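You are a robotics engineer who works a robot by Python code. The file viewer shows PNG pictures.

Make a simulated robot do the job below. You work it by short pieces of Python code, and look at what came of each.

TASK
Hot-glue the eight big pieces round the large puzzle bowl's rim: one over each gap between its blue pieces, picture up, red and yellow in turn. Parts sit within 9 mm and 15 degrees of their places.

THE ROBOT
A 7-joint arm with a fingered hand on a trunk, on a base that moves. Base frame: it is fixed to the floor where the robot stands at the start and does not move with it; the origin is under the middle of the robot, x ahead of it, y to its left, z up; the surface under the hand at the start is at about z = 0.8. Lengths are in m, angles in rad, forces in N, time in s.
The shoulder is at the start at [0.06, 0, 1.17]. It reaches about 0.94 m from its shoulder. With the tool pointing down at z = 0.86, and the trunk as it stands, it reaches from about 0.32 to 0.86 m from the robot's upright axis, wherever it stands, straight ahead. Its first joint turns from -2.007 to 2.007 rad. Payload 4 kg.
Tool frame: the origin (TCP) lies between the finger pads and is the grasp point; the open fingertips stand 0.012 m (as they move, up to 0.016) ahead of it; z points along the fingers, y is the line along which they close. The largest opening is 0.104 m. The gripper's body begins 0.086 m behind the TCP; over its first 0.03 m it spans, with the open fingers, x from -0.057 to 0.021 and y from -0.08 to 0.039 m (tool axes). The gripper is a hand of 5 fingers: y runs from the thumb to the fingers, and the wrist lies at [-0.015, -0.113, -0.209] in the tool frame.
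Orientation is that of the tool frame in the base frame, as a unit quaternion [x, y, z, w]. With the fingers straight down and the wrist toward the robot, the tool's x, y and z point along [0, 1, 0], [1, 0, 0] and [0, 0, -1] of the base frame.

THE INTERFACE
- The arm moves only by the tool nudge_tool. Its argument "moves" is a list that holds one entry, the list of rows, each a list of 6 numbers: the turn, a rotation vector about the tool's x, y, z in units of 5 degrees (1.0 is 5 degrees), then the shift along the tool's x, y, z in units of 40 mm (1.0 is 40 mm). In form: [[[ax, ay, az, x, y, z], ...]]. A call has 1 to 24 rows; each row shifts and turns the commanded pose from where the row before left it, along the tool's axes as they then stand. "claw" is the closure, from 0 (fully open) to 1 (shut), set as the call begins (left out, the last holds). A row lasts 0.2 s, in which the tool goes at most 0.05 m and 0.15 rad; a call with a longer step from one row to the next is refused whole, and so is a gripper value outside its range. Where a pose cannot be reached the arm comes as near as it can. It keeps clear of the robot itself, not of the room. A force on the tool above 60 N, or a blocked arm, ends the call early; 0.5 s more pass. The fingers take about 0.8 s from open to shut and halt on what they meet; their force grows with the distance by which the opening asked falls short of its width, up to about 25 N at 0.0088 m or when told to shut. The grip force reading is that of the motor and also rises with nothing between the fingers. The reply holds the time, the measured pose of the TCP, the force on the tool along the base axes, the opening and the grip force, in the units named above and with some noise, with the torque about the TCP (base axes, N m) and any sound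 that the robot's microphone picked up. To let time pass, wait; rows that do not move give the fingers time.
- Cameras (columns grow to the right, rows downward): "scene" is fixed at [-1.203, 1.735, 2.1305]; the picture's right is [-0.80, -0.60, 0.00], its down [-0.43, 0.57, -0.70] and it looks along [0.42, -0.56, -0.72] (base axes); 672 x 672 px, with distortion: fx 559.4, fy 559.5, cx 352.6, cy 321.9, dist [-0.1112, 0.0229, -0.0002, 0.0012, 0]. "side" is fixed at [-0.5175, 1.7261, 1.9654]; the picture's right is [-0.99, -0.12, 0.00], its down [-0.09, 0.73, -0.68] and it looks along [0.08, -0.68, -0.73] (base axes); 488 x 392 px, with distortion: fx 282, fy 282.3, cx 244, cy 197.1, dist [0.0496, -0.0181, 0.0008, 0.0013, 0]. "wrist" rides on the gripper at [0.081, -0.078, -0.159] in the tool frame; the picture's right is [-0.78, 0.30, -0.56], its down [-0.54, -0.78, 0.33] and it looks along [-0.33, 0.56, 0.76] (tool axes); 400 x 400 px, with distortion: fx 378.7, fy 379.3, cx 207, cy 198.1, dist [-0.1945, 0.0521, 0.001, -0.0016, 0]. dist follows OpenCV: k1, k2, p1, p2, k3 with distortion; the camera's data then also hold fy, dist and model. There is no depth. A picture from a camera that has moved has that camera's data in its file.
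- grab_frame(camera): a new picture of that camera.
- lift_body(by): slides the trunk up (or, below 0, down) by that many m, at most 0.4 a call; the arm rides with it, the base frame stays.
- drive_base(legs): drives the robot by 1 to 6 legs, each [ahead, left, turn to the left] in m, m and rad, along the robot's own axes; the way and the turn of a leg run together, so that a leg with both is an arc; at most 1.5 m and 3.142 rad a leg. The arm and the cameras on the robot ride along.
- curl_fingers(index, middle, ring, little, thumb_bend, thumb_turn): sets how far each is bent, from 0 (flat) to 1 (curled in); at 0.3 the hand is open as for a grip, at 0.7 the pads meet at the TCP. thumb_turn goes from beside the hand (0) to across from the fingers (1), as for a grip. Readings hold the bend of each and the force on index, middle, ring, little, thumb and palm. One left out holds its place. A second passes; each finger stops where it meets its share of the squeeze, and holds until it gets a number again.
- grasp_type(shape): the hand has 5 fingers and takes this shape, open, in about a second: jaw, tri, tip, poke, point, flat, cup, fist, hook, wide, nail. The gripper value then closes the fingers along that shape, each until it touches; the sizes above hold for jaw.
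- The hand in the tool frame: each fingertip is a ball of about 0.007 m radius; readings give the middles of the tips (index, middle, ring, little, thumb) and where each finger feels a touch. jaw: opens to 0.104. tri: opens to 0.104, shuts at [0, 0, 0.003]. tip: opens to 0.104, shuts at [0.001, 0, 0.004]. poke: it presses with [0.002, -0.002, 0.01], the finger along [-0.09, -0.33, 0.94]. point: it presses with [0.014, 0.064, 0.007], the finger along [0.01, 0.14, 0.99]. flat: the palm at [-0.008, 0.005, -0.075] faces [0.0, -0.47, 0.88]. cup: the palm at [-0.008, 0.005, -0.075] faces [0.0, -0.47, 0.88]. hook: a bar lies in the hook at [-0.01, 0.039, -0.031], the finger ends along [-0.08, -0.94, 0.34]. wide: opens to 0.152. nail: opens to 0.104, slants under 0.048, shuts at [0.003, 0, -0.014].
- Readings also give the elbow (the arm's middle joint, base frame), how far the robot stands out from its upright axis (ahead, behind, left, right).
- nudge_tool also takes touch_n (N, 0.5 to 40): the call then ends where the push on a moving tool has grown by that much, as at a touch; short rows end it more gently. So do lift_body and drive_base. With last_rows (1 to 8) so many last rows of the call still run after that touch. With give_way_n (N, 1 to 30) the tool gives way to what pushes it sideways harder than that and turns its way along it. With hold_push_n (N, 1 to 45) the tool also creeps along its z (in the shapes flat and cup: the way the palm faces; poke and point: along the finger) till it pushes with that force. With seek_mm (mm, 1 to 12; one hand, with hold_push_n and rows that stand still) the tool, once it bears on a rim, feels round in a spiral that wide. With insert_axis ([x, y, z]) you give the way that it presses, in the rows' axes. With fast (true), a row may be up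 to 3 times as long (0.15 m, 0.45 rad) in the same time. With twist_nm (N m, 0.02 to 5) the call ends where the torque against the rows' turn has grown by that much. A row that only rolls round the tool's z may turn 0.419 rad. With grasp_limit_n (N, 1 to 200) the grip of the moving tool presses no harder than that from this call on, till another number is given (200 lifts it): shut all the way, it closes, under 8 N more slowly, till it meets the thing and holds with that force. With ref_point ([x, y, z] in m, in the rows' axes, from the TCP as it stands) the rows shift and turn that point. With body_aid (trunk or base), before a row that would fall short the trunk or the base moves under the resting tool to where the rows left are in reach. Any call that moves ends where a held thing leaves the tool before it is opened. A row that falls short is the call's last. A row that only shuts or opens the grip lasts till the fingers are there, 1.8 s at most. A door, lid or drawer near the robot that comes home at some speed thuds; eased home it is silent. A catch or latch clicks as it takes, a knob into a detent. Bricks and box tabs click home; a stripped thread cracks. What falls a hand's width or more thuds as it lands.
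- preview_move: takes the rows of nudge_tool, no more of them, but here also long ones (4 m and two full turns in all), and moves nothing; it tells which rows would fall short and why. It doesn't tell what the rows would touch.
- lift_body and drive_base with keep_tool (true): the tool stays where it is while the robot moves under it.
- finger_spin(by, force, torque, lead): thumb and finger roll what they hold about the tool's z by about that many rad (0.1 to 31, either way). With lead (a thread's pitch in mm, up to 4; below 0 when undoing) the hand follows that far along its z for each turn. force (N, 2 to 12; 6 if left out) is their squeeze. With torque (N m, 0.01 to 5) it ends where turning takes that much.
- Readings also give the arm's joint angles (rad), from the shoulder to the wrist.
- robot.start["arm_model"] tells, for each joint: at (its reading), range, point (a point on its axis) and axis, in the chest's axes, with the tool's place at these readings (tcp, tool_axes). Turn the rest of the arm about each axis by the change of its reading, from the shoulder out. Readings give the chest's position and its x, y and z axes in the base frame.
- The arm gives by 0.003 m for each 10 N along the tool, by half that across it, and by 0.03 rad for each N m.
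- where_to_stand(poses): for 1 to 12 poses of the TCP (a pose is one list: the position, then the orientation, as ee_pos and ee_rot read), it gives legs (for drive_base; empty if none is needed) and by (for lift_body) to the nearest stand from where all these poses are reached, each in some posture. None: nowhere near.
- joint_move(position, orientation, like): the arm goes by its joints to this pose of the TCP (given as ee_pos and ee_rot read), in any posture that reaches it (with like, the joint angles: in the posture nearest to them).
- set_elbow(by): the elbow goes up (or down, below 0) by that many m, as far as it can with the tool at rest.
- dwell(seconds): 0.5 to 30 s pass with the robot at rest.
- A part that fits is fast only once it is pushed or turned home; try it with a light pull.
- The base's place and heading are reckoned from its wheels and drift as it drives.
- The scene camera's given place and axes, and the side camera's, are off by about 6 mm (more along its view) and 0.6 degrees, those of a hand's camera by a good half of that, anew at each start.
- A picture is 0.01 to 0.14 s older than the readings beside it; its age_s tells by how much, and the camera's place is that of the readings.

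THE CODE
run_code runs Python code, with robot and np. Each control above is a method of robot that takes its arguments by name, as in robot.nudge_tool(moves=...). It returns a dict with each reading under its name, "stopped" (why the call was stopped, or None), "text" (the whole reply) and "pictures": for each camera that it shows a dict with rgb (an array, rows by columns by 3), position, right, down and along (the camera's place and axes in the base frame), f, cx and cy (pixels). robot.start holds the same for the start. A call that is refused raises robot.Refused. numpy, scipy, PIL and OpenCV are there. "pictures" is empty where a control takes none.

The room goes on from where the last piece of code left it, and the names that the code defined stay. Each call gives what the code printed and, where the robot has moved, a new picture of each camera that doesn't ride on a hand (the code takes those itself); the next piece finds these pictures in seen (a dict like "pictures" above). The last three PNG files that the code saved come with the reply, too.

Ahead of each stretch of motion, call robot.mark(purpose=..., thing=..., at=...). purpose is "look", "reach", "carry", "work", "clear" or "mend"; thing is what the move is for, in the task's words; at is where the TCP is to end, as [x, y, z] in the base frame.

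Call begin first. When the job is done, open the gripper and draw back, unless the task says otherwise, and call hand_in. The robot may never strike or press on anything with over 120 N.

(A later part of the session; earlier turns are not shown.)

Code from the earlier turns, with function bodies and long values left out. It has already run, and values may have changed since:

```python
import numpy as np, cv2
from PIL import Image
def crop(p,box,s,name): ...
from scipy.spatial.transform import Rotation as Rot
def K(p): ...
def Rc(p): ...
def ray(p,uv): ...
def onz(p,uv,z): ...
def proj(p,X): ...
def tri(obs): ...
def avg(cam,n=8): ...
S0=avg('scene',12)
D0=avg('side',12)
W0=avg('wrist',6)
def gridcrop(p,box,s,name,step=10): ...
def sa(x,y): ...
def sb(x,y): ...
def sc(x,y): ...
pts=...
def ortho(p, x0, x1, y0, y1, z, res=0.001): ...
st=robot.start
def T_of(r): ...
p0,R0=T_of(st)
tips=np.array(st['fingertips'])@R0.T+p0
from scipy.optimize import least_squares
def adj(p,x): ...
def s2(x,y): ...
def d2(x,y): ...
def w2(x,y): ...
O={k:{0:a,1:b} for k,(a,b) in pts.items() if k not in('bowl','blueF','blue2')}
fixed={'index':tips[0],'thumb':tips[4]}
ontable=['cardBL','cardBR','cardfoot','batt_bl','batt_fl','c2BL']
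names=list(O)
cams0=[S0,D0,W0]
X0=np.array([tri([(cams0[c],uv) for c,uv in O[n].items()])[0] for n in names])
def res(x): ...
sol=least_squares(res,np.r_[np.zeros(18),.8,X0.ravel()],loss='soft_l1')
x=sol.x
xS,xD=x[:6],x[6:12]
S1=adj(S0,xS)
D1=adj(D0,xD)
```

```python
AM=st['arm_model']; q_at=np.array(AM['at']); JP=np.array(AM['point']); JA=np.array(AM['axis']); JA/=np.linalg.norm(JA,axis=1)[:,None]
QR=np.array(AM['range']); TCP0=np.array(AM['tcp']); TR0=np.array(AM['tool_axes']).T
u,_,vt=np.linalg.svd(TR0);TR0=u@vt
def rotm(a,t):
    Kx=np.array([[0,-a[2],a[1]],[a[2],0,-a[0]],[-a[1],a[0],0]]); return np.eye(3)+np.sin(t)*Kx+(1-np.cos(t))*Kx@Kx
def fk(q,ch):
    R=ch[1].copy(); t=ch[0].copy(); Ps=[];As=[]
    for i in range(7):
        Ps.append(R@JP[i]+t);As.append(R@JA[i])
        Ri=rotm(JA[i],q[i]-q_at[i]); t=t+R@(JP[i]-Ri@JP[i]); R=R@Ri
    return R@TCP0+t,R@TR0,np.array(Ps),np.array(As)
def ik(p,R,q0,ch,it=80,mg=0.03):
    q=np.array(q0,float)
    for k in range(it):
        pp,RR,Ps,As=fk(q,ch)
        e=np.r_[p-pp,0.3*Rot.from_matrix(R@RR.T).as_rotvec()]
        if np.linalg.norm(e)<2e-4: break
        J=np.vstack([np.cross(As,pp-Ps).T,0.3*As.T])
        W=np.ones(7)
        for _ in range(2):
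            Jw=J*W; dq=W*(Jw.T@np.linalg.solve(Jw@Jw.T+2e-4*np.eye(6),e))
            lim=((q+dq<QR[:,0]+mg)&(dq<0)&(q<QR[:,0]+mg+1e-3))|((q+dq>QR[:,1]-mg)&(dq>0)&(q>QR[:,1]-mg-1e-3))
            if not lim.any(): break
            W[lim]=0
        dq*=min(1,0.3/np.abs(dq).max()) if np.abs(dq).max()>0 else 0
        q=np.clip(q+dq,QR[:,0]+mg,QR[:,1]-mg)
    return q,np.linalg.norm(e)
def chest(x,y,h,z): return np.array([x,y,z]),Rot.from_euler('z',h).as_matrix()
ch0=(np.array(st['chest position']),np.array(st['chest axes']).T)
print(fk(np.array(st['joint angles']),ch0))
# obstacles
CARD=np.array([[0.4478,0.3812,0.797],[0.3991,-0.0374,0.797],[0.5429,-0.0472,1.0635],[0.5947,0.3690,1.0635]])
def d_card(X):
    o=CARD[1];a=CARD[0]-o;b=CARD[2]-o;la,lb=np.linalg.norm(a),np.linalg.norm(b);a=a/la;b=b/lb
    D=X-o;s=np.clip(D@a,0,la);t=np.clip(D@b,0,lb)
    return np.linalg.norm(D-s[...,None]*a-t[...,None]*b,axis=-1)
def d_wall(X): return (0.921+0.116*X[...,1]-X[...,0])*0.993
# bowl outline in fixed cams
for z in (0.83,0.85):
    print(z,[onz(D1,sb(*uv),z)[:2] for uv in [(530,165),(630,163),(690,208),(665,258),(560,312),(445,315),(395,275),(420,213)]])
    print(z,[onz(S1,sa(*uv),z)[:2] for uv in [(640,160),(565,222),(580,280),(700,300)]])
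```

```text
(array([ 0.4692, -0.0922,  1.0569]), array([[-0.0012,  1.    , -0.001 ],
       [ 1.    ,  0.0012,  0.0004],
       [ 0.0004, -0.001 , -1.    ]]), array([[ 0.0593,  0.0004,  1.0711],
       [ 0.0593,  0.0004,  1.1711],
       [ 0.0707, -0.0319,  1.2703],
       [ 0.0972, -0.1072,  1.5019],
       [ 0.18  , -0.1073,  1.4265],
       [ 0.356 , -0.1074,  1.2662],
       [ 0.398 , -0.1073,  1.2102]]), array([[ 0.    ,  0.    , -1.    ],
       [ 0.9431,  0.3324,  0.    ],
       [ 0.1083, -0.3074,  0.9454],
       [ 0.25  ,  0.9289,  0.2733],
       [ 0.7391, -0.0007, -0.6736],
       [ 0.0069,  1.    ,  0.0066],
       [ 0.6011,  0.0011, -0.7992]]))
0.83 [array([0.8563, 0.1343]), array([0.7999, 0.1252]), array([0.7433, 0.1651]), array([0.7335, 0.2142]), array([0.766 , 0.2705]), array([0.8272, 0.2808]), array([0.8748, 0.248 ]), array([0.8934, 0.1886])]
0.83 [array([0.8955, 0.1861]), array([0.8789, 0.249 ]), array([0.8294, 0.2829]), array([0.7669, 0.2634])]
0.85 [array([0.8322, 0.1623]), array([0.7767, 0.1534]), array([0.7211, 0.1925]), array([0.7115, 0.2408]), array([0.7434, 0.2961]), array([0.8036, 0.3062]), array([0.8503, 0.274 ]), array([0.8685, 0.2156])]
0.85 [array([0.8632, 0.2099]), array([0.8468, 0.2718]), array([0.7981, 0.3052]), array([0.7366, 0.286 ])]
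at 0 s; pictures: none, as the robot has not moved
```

```python
def Rzy(z,y):
    z=np.array(z,float);z/=np.linalg.norm(z);y=np.array(y,float);y-=z*(y@z);y/=np.linalg.norm(y);return np.c_[np.cross(y,z),y,z]
HANDS=np.array([[0.081,-0.078,-0.159,0.025],[0.04,-0.085,-0.17,0.025],[-0.015,-0.113,-0.209,0.045],[-0.015,-0.07,-0.16,0.042],[-0.015,-0.03,-0.115,0.045],[0.0,0.015,-0.085,0.025],[-0.035,0.015,-0.085,0.025],[0.006,0.055,-0.04,0.012],[-0.043,0.055,-0.05,0.012],[0,-0.04,-0.06,0.02]])
def spheres(q,ch):
    p,R,Ps,As=fk(q,ch); L=[]
    for a,b,r in((Ps[1],Ps[3],.065),(Ps[3],Ps[4],.06),(Ps[4],Ps[5],.047),(Ps[5],Ps[6],.045)):
        for s in np.linspace(0,1,7): L.append(np.r_[a+(b-a)*s,r])
    L=np.array(L); H=np.c_[HANDS[:,:3]@R.T+p,HANDS[:,3]]
    return np.vstack([L,H])
def clear(q,ch):
    S=spheres(q,ch); return (d_card(S[:,:3])-S[:,3]).min(),(d_wall(S[:,:3])-S[:,3]).min(),(S[:,2]-S[:,3]-0.797).min()
rng=np.random.default_rng(0)
q00=np.array(st['joint angles'])
seeds=[q00,q00*[-1,1,-1,1,-1,1,-1],[0,1,0,1.3,0,0.5,0],[0.5,1,1,1.3,-1,0.5,1],[-0.5,1,-1,1.3,1,0.5,-1],[0,1,0,1.3,0,1,2.5],[0,1,0,1.3,0,1,-2.5]]
def best(p,R,ch,seeds=seeds):
    out=[]
    for s in seeds:
        q,e=ik(p,R,s,ch,it=50)
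        if e<1e-3: out.append((min(clear(q,ch)[:2]),q))
    return max(out,key=lambda t:t[0]) if out else (None,None)
C=np.array([0.80,0.215,0.85])
for ch in (chest(.06,.2,-.113,1.17),chest(.06,.2,-.113,1.27)):
  print(ch[0])
  for ph in range(0,360,45):
    er=np.array([np.cos(np.radians(ph)),np.sin(np.radians(ph)),0]);et=np.cross([0,0,1],er)
    n=np.cos(.35)*np.array([0,0,1])-np.sin(.35)*er; s=''
    for nm,y in(('+t',et),('-t',-et),('+r',er),('-r',-er)):
        c,q=best(C+.09*er,Rzy(-n,y),ch); s+=f' {nm}:'+('  --  ' if c is None else f'{c:6.3f}')
    print(ph,s)
```

```text
[0.06 0.2  1.17]
0  +t:  --   -t:  --   +r: 0.004 -r:  --  
45  +t:  --   -t: 0.026 +r: 0.017 -r:  --  
90  +t:  --   -t: 0.022 +r:  --   -r: 0.037
135  +t:  --   -t: 0.036 +r:  --   -r: 0.048
180  +t: 0.027 -t:-0.011 +r:  --   -r: 0.043
225  +t: 0.028 -t:  --   +r:  --   -r: 0.066
270  +t: 0.029 -t:  --   +r:-0.028 -r:  --  
315  +t: 0.010 -t:  --   +r: 0.008 -r:  --  
[0.06 0.2  1.27]
0  +t:  --   -t:  --   +r: 0.004 -r:  --  
45  +t:  --   -t: 0.031 +r: 0.014 -r:  --  
90  +t:  --   -t: 0.027 +r:  --   -r:  --  
135  +t:  --   -t: 0.042 +r:  --   -r: 0.055
180  +t: 0.018 -t:  --   +r:  --   -r: 0.048
225  +t: 0.034 -t:  --   +r:  --   -r: 0.076
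270  +t: 0.035 -t:  --   +r:  --   -r:  --  
315  +t: 0.010 -t:  --   +r: 0.010 -r:  --
at 0 s; pictures: none, as the robot has not moved
```

```python
LOG=[]
def show(r,full=False):
    global last
    last=r; LOG.append({k:v for k,v in r.items() if k!='pictures'})
    if full: print(r['text'])
    else: print('t',r.get('clock'),'p',r.get('ee_pos'),'F',r.get('contact_force'),'w',r.get('grip_width'),'g',r.get('grasp_force'),'ff',r.get('finger forces'),'stop',r.get('stopped'),*( [('sound',r[k]) for k in r if 'sound' in k or 'heard' in k]))
    return r
VIEWS={'W0':W0}; W0['ee']=T_of(st)
def snap(name,n=4,save=None):
    p=avg('wrist',n); p['ee']=T_of(last); p['rd']=LOG[-1]; VIEWS[name]=p
    if save: gridcrop(p,(0,0,400,400),2.7,save,20)
    return p
robot.mark(purpose='reach',thing='hot glue gun',at=[0.517,0.054,1.156])
show(robot.lift_body(by=0.10))
snap('W1',save='a.png')
if last['ee_pos'][2]>1.14:
    show(robot.drive_base(legs=[[0.05,0.205,-0.113]]),True)
    snap('W2',save='b.png')
```

```text
t 1.7 p [0.4716, -0.094, 1.1546] F [-0.1, -0.1, -1.0] w 0.1034 g 0.1 ff [0.0, 0.1, 0.0, 0.1, 0.0, 0.0] stop None
clock: 3.8
ee_pos: [0.52, 0.0586, 1.1559]
ee_rot: [0.746, 0.666, -0.001, -0.001]
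contact_force: [0.2, -0.7, 0.0]
ft_torque: [-0.01, 0.03, 0.0]
grip_width: 0.1034
grasp_force: 0.2
shape: jaw
bend: [0.3, 0.3, 0.3, 0.3, 0.3, 0.97]
finger forces: [0.1, 0.1, 0.1, 0.0, 0.0, 0.1]
fingertips: [[0.0061, 0.0581, 0.0025], [-0.0106, 0.0591, 0.0045], [-0.0279, 0.0582, 0.0003], [-0.0433, 0.0573, -0.0189], [-0.0006, -0.0591, 0.0018]]
joint angles: [1.239, 0.328, 1.004, 2.159, -0.365, 0.192, -0.014]
elbow: [0.1441, 0.0874, 1.6]
trunk travel left (down, up): [-0.849, 0.141]
robot x, y, heading: [0.0621, 0.2031, -0.111]
stands out: [0.547, 0.276, 0.276, 0.276]
chest position: [0.0629, 0.2025, 1.269]
chest axes: [[0.9938, -0.1114, -0.0009], [0.1114, 0.9938, -0.0004], [0.001, 0.0003, 1.0]]
at 4 s; pictures: scene, side, a.png, b.png
```

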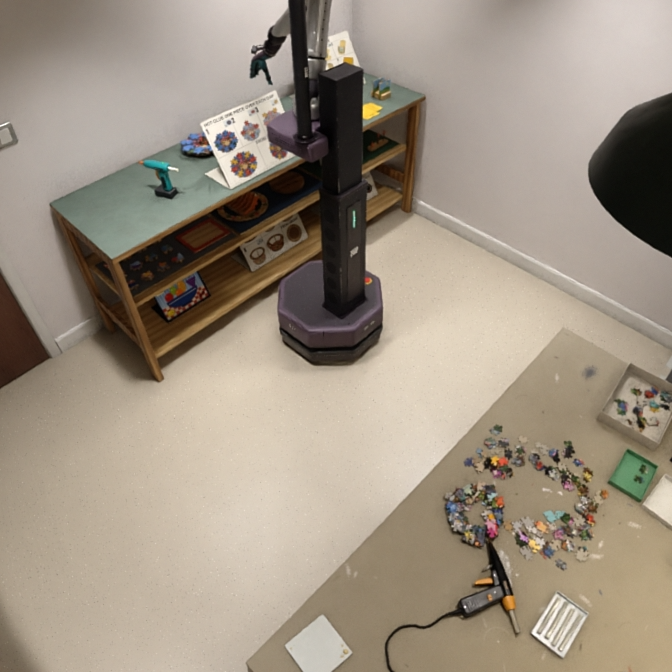

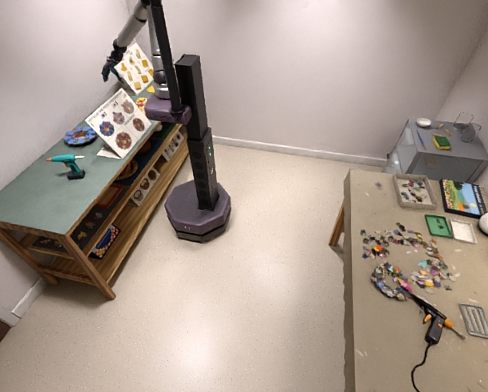

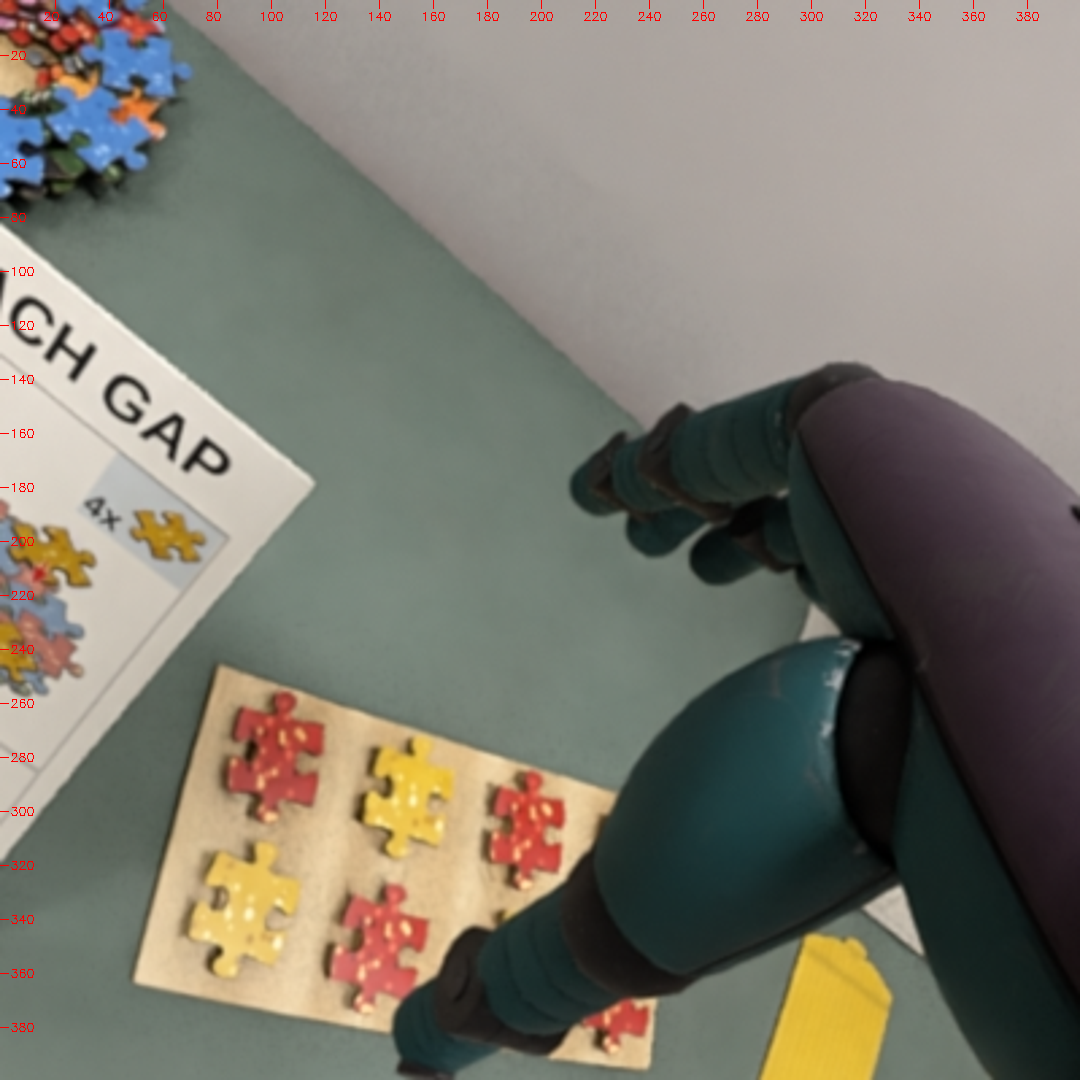

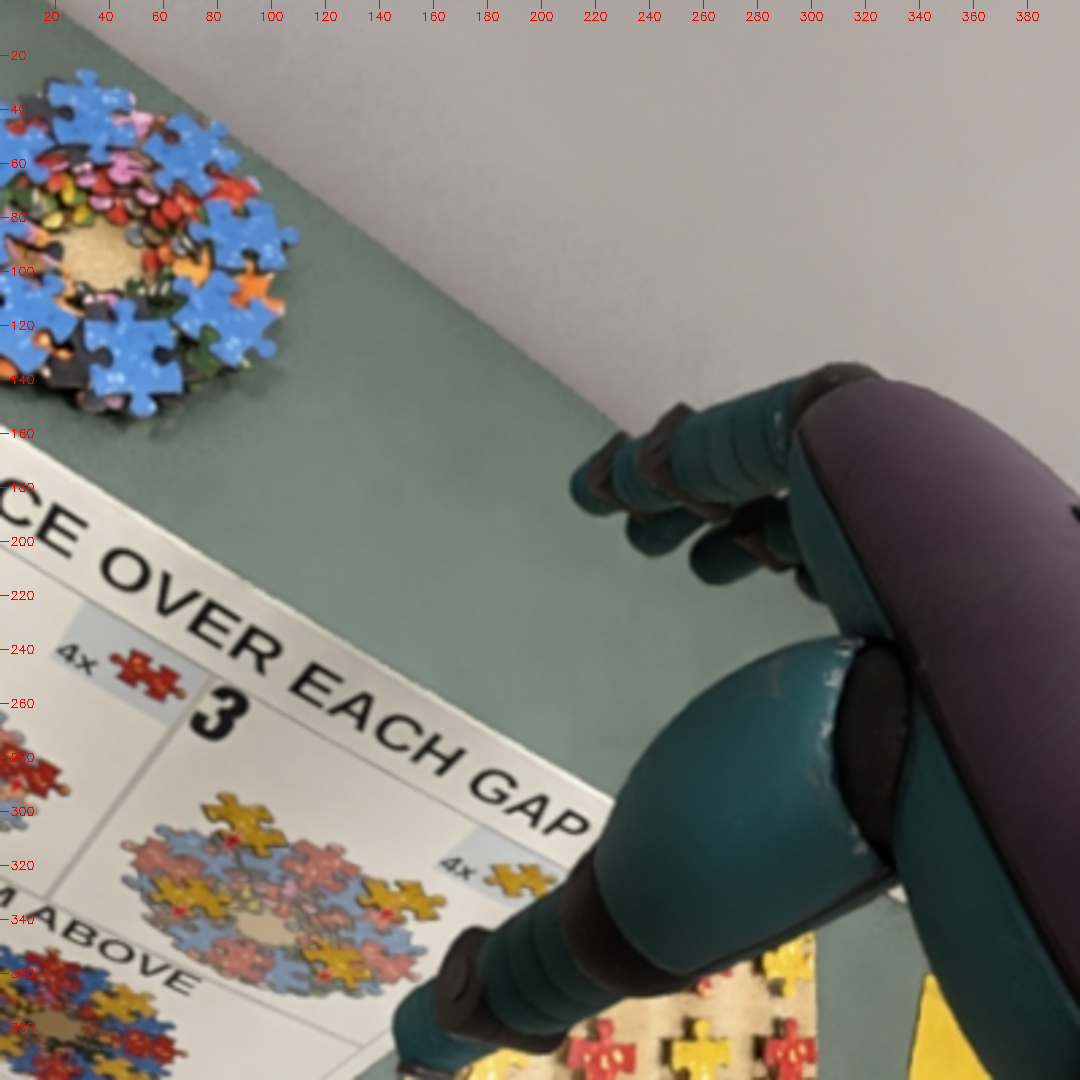

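```python
def plane_img(p,o,a,b,w,h,res):
    U,V=np.meshgrid(np.arange(0,w,res),np.arange(0,h,res)); Pw=o+U.reshape(-1,1)*a+V.reshape(-1,1)*b
    c=(Pw-p['position'])@Rc(p); bad=(c[:,2]<0.01)|(np.hypot(c[:,0],c[:,1])>1.0*c[:,2])
    uv=proj(p,Pw).astype(np.float32); uv[bad]=-10
    return cv2.remap(p['rgb'],uv[:,0].reshape(U.shape),uv[:,1].reshape(U.shape),cv2.INTER_CUBIC)
def card_img(p,res=.0004):
    a=CARD[2]-CARD[3];a/=np.linalg.norm(a);b=CARD[1]-CARD[2];b/=np.linalg.norm(b)
    return plane_img(p,CARD[3]-.01*a-.01*b,a,b,.44,.32,res)
Image.fromarray(card_img(VIEWS['W2'])).save('a.png')
Image.fromarray(ortho(VIEWS['W2'],.66,.96,.06,.36,.84,.0003)).save('b.png')
Image.fromarray(np.vstack([ortho(VIEWS[k],.40,.64,-.44,-.06,.815,.0004) for k in('W0','W1')])).save('c.png')
print(tri([(W0,w2(493,312)),(VIEWS['W1'],w2(316,484))]))
print(tri([(W0,w2(284,615)),(VIEWS['W1'],w2(219,663))]))
print(tri([(W0,w2(187,994)),(VIEWS['W1'],w2(134,981))]))
```

```text
(array([ 0.5442, -0.0464,  1.0598]), [2.52, 1.91])
(array([ 0.5752, -0.0825,  0.8028]), [1.35, 1.2])
(array([ 0.4173, -0.1079,  0.8365]), [0.55, 0.47])
at 4 s; pictures: a.png, b.png, c.png
```

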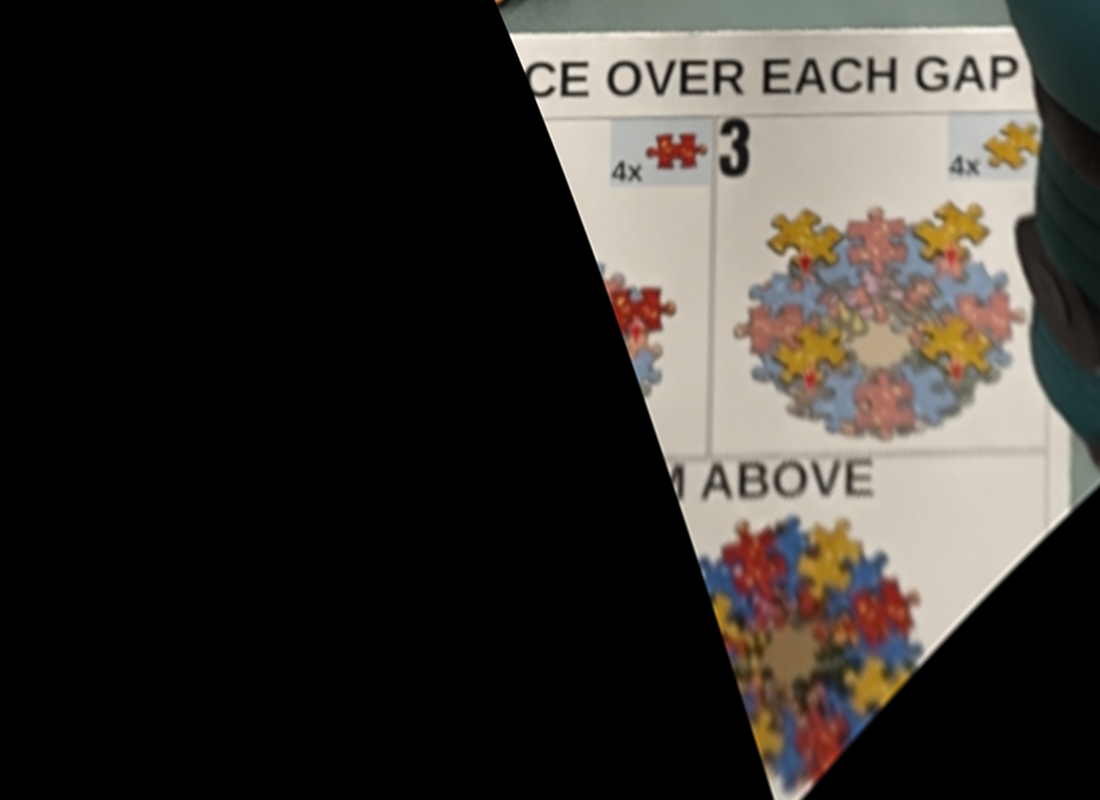

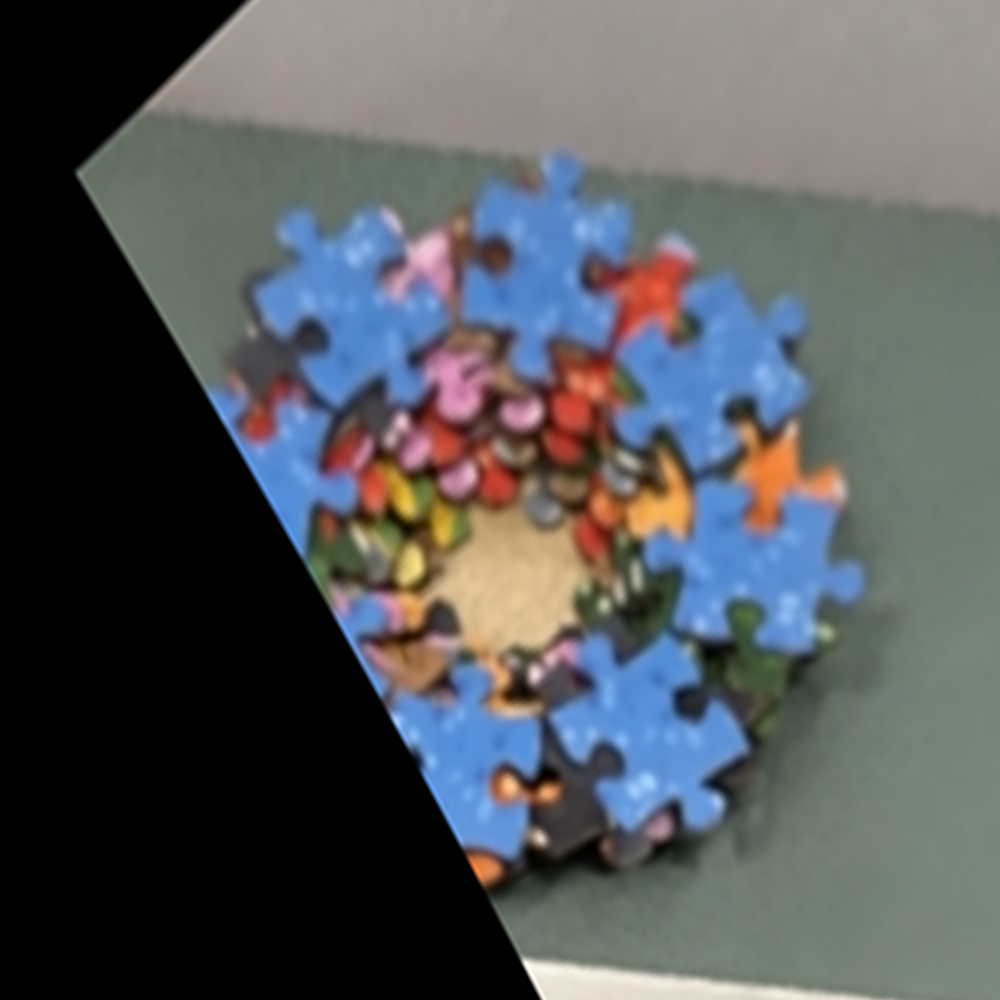

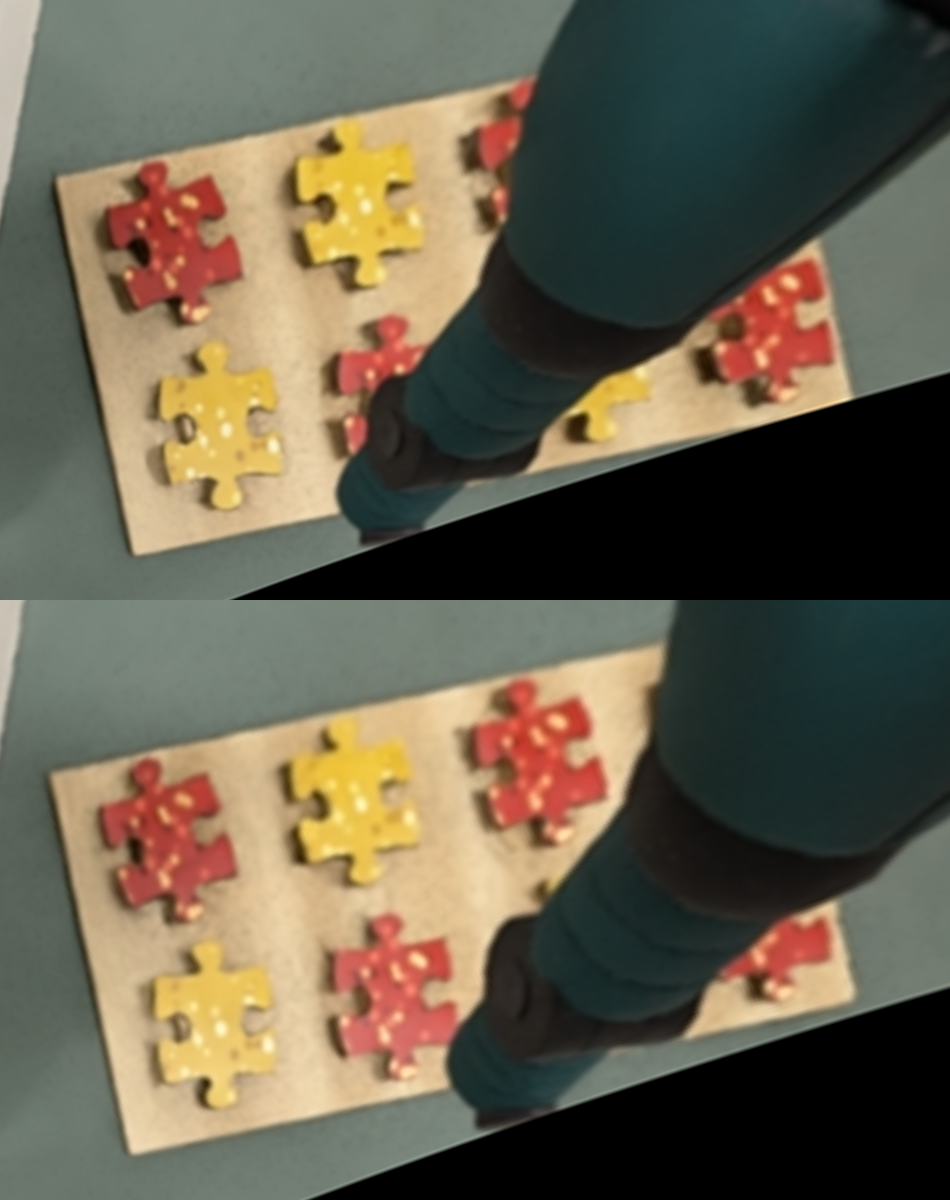

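```python
from scipy.spatial.transform import Slerp
from scipy.interpolate import CubicSpline
def cur(): return T_of(last)
def chnow(): return (np.array(last['chest position']),np.array(last['chest axes']).T)
def qnow(): return np.array(last['joint angles'])
CMD=[None]
def dense(way,start,blend=0.03):
    # way: list of (p,R); polyline with rounded corners, densely sampled
    W=[start]+list(way); Pp=np.array([w[0] for w in W],float); RR=Rot.from_matrix([w[1] for w in W])
    L=np.array([max(np.linalg.norm(Pp[i+1]-Pp[i]),(RR[i].inv()*RR[i+1]).magnitude()/3,1e-5) for i in range(len(W)-1)])
    s=np.r_[0,np.cumsum(L)]; ss=np.linspace(0,s[-1],max(int(s[-1]/0.001),8)+1)
    Pd=np.c_[[np.interp(ss,s,Pp[:,k]) for k in range(3)]].T; Q=Slerp(s,RR)(np.clip(ss,0,s[-1])).as_quat()
    for i in range(1,len(Q)):
        if Q[i]@Q[i-1]<0: Q[i]*=-1
    if len(W)>2 and blend>0:
        A=np.c_[Pd,Q]; B=A.copy(); n=len(A); h=int(blend/0.001)
        for i in range(n):
            k=min(h,i,n-1-i); B[i]=A[i-k:i+k+1].mean(0)
        Pd,Q=B[:,:3],B[:,3:]
    return Pd,Rot.from_quat(Q)
def plan(way,v=0.04,start=None,blend=0.03,v0=0.5,v1=0.3):
    start=start or CMD[0] or cur()
    Pd,Rd=dense(way,start,blend)
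    d=np.maximum(np.linalg.norm(np.diff(Pd,axis=0),axis=1),(Rd[:-1].inv()*Rd[1:]).magnitude()/3.0); s=np.r_[0,np.cumsum(d)]; S=s[-1]
    vv=v*np.minimum(1,np.minimum(np.sqrt(v0**2+s/(1.5*v)*(1-v0**2)),np.sqrt(v1**2+(S-s)/(2*v)*(1-v1**2))))
    t=np.r_[0,np.cumsum(d/vv[1:])]; n=max(1,int(np.ceil(t[-1]-1e-6)))
    tt=np.linspace(0,t[-1],n+1)[1:]; t=t+np.arange(len(t))*1e-9; tt[-1]=t[-1]
    Ps=np.c_[[np.interp(tt,t,Pd[:,k]) for k in range(3)]].T; Rs=Slerp(t,Rd)(tt).as_matrix()
    return start,list(zip(Ps,Rs))
def rows_of(start,poses):
    p,R=start; rows=[]
    for p2,R2 in poses:
        rows.append([float(v) for v in np.r_[Rot.from_matrix(R.T@R2).as_rotvec()/np.radians(5),R.T@(p2-p)/0.04]]); p,R=p2,R2
    return rows
def simulate(poses,q=None,ch=None):
    q=qnow() if q is None else q; ch=ch or chnow(); out=[]
    for p,R in poses:
        q,e=ik(p,R,q,ch); out.append(np.r_[e,clear(q,ch),q])
    return np.array(out)
def check(way,**k):
    s,ps=plan(way,**k); o=simulate(ps); print(len(ps),'rows; ikerr',o[:,0].max().round(4),'clear card/wall/table',o[:,1:4].min(0),'q',o[-1,4:])
    return s,ps,o
def go(way,v=0.04,blend=0.03,v0=.5,v1=.3,hold=0,**kw):
    s,ps=plan(way,v=v,blend=blend,v0=v0,v1=v1); rows=rows_of(s,ps)+[[0.]*6]*hold
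    n=int(np.ceil(len(rows)/24)); m=int(np.ceil(len(rows)/n))
    for i in range(0,len(rows),m):
        r=robot.nudge_tool(moves=[rows[i:i+m]],**kw); show(r)
        if r['stopped']: CMD[0]=None; print(r['text']); return r
    CMD[0]=ps[-1]; p,R=cur(); e=p-ps[-1][0]; er=Rot.from_matrix(R@ps[-1][1].T).as_rotvec()
    print('  err',e,er,'q',last['joint angles'],'clear',np.array(clear(qnow(),chnow())))
    extra=[l for l in r['text'].split('\n') if l.split(':')[0] not in st]
    if extra: print('  ',extra)
    return r
pc_t=R0.T@(W0['position']-p0); Rc_t=R0.T@Rc(W0); print(pc_t,Rc_t.T)
def vcam(p,R):
    c=dict(W0); c['position']=p+R@pc_t; c['right'],c['down'],c['along']=(R@Rc_t).T; return c
pN,RN=cur()
KEY=np.array([[.805,.215,.84],[.46,.10,.87],[.47,.29,.87],[.753,.602,.935],[.68,.568,.87],[.64,.575,.80]])
Rg=Rzy([np.cos(.24)*.96,np.sin(.24)*.96,-.27],[np.sin(.24),-np.cos(.24),0])
sl=Slerp([0,1],Rot.from_matrix([RN,Rg]))
for p,f in(([.49,.23,1.15],0),([.47,.20,1.15],0),([.66,.24,1.08],0),([.68,.26,1.10],0.0),([.62,.36,1.12],.25),([.58,.45,1.12],.4),([.56,.6,1.05],.6),([.55,.65,1.0],.8)):
    print(p,f,proj(vcam(np.array(p),sl(f).as_matrix()),KEY).round(0).tolist())
```

```text
[ 0.0802 -0.0776 -0.1572] [[-0.7774  0.2956 -0.5553]
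 [-0.5341 -0.7764  0.3345]
 [-0.3323  0.5566  0.7615]]
[0.49, 0.23, 1.15] 0 [[146.0, 124.0], [158.0, 372.0], [7.0, 311.0], [-127.0, -53.0], [-129.0, 44.0], [-146.0, 98.0]]
[0.47, 0.2, 1.15] 0 [[134.0, 105.0], [141.0, 349.0], [-12.0, 283.0], [-148.0, -82.0], [-144.0, 20.0], [-160.0, 75.0]]
[0.66, 0.24, 1.08] 0 [[137.0, 202.0], [157.0, 551.0], [-60.0, 522.0], [-428.0, -76.0], [-330.0, 118.0], [-334.0, 195.0]]
[0.68, 0.26, 1.1] 0.0 [[140.0, 228.0], [160.0, 566.0], [-45.0, 546.0], [-336.0, 12.0], [-286.0, 167.0], [-296.0, 232.0]]
[0.62, 0.36, 1.12] 0.25 [[218.0, 245.0], [361.0, 496.0], [204.0, 526.0], [-109.0, 211.0], [-77.0, 310.0], [-76.0, 366.0]]
[0.58, 0.45, 1.12] 0.4 [[272.0, 226.0], [464.0, 404.0], [342.0, 458.0], [-6.0, 252.0], [39.0, 336.0], [46.0, 391.0]]
[0.56, 0.6, 1.05] 0.6 [[342.0, 148.0], [591.0, 221.0], [514.0, 291.0], [123.0, 219.0], [191.0, 288.0], [210.0, 351.0]]
[0.55, 0.65, 1.0] 0.8 [[325.0, 84.0], [588.0, 49.0], [538.0, 127.0], [139.0, 193.0], [228.0, 238.0], [269.0, 299.0]]
at 4 s; pictures: none, as the robot has not moved
```

```python
robot.mark(purpose='look',thing='large puzzle bowl',at=[0.67,0.27,1.09])
check([(np.array([.50,.23,1.15]),RN),(np.array([.67,.27,1.09]),RN)])
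go([(np.array([.50,.23,1.15]),RN)]); snap('W3',save='a.png')
check([(np.array([.62,.26,1.125]),RN),(np.array([.67,.27,1.09]),RN)])
go([(np.array([.62,.26,1.125]),RN),(np.array([.67,.27,1.09]),RN)]); snap('W4',save='b.png')
Image.fromarray(card_img(VIEWS['W3'])).save('c.png')
```

```text
11 rows; ikerr 0.0001 clear card/wall/table [0.0787 0.2131 0.3208] q [-0.078   0.6285  0.2557  1.7764 -1.2246  0.3104  1.3509]
t 6.2 p [0.499, 0.2294, 1.1504] F [0.3, 0.1, 0.1] w 0.1034 g 0.0 ff [0.0, 0.0, 0.0, 0.0, 0.0, 0.0] stop None
  err [-0.001  -0.0006  0.0004] [0. 0. 0.] q [0.223, 0.087, 0.464, 2.321, -1.026, 0.206, 1.187] clear [0.118  0.379  0.3826]
   ["joints allow a turn about the tool's z of: [3.665, 0.0]"]
7 rows; ikerr 0.0001 clear card/wall/table [0.0801 0.2131 0.3208] q [ 0.0131  0.6465  0.3718  1.7779 -1.3214  0.361   1.4037]
t 8.0 p [0.668, 0.2704, 1.0894] F [-0.3, -0.3, 0.5] w 0.1038 g 0.0 ff [0.0, 0.0, 0.0, 0.0, 0.1, 0.0] stop None
  err [-0.002   0.0004 -0.0006] [-0.0013  0.0015  0.    ] q [0.038, 0.641, 0.408, 1.791, -1.346, 0.377, 1.419] clear [0.0794 0.2176 0.3224]
   ["joints allow a turn about the tool's z of: [2.618, -3.491]"]
at 8 s; pictures: scene, side, a.png, b.png, c.png
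```

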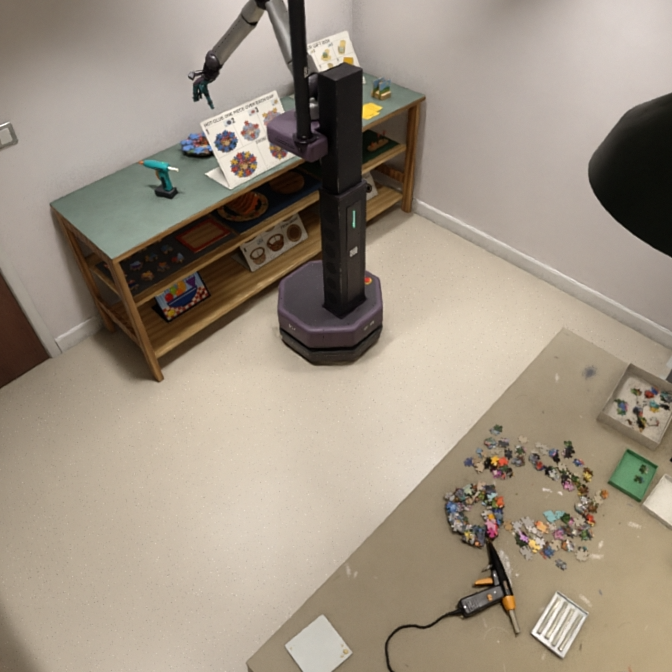

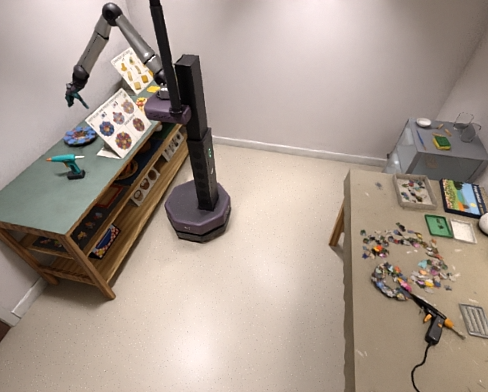

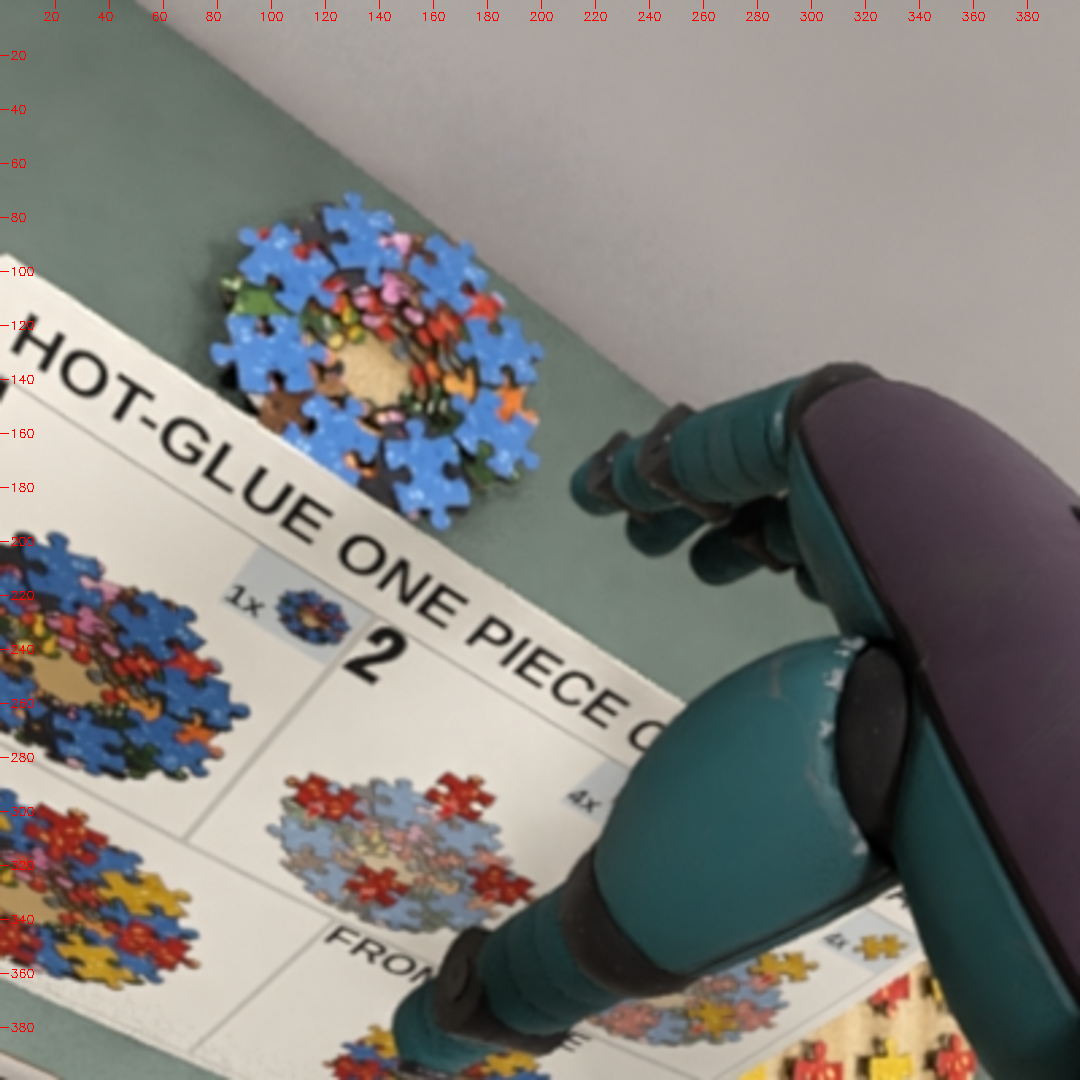

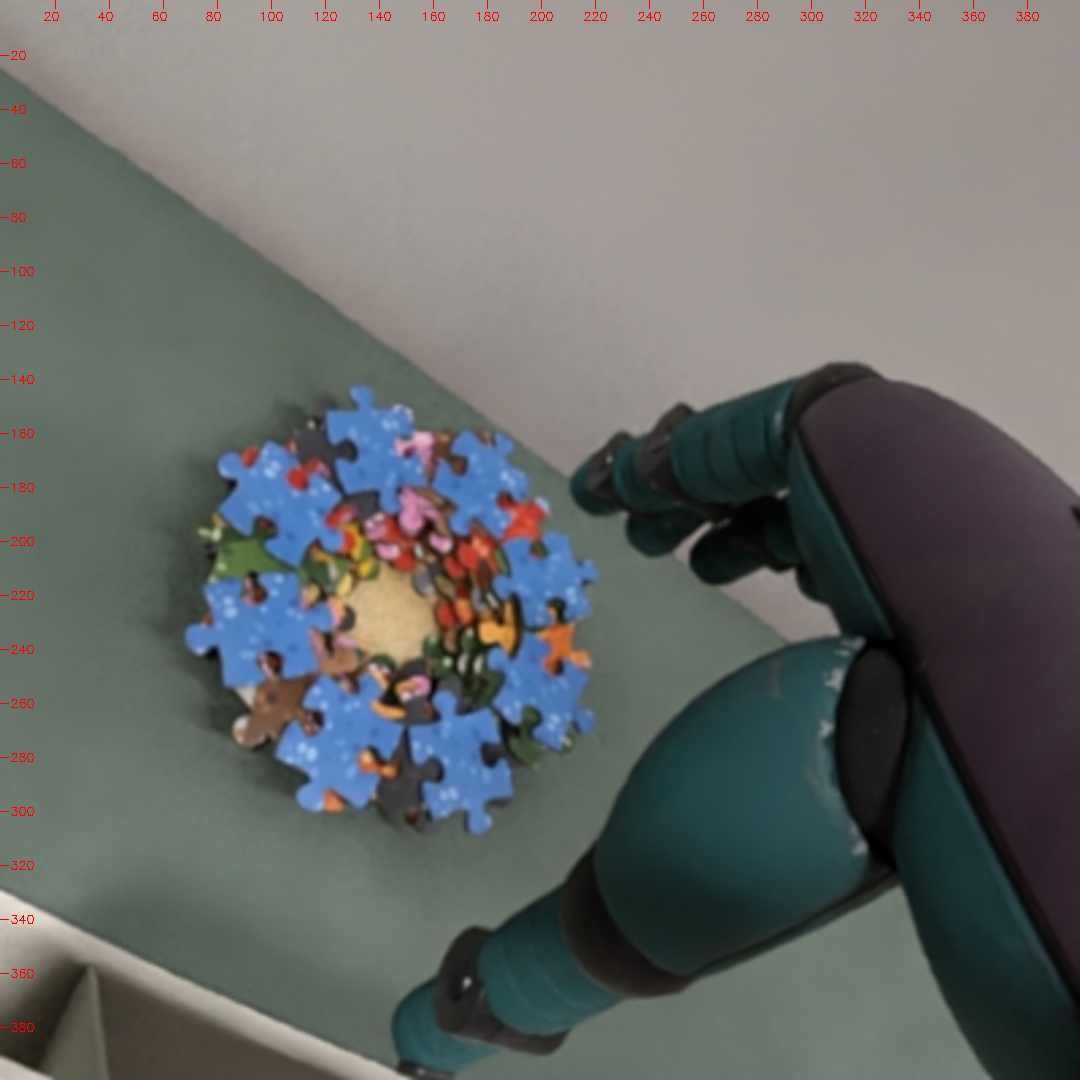

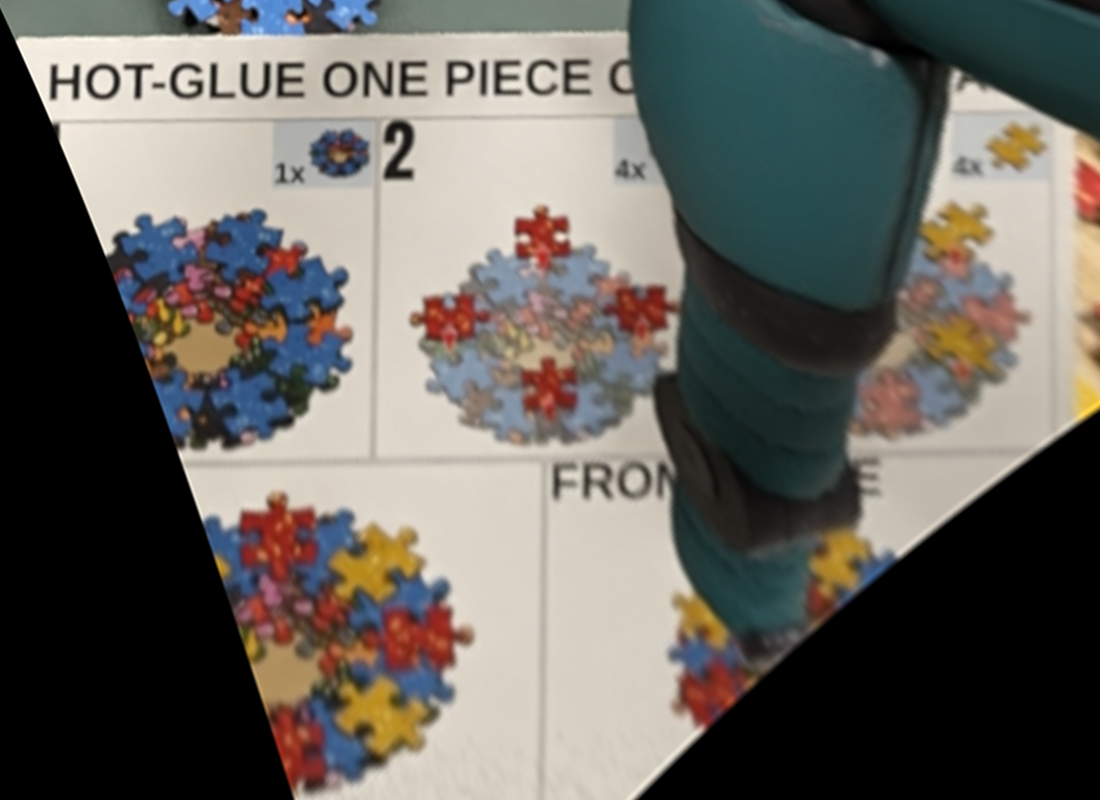

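```python
ps=[robot.grab_frame(camera='wrist')['pictures']['wrist'] for i in range(4)]
print([p['position'] for p in ps],[p['along'] for p in ps])
for k,p in VIEWS.items():
    pe,Re=p['ee']; print(k,Re.T@(p['position']-pe),Rot.from_matrix((Re.T@Rc(p))@Rc_t.T).as_rotvec())
ims=[]
for k,c,z in(('W0',(0.4696,-0.1488),.815),('W0',(0.559,-0.204),.815),('W0',(0.543,-0.130),.815)):
    ims.append(ortho(VIEWS[k],c[0]-.045,c[0]+.045,c[1]-.045,c[1]+.045,z,.00018)[:500,:500])
ims2=[ortho(VIEWS['W4'],c[0]-.045,c[0]+.045,c[1]-.045,c[1]+.045,.84,.00018)[:500,:500] for c in((.745,.275),(.725,.215),(.81,.295))]
Image.fromarray(np.vstack([np.hstack(ims),np.hstack(ims2)])).save('a.png')
Image.fromarray(ortho(VIEWS['W4'],.66,.96,.06,.36,.84,.0003)).save('b.png')
Image.fromarray(ortho(VIEWS['W3'],.66,.96,.06,.36,.84,.0003)).save('c.png')
```

```text
[array([0.6002, 0.3599, 1.2483]), array([0.6002, 0.3599, 1.2483]), array([0.6002, 0.3599, 1.2483]), array([0.6002, 0.3599, 1.2483])] [array([ 0.5129, -0.394 , -0.7627]), array([ 0.5129, -0.394 , -0.7627]), array([ 0.5129, -0.394 , -0.7627]), array([ 0.5129, -0.394 , -0.7627])]
W0 [ 0.0802 -0.0776 -0.1572] [0. 0. 0.]
W1 [ 0.0834 -0.0784 -0.1588] [ 0.0001 -0.0032 -0.0014]
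W2 [ 0.0795 -0.0791 -0.1579] [-0.001  -0.0023 -0.0032]
W3 [ 0.0822 -0.0786 -0.1592] [ 0.     -0.0038  0.0006]
W4 [ 0.081  -0.0781 -0.1587] [-0.     -0.0015 -0.0019]
at 8 s; pictures: a.png, b.png, c.png
```

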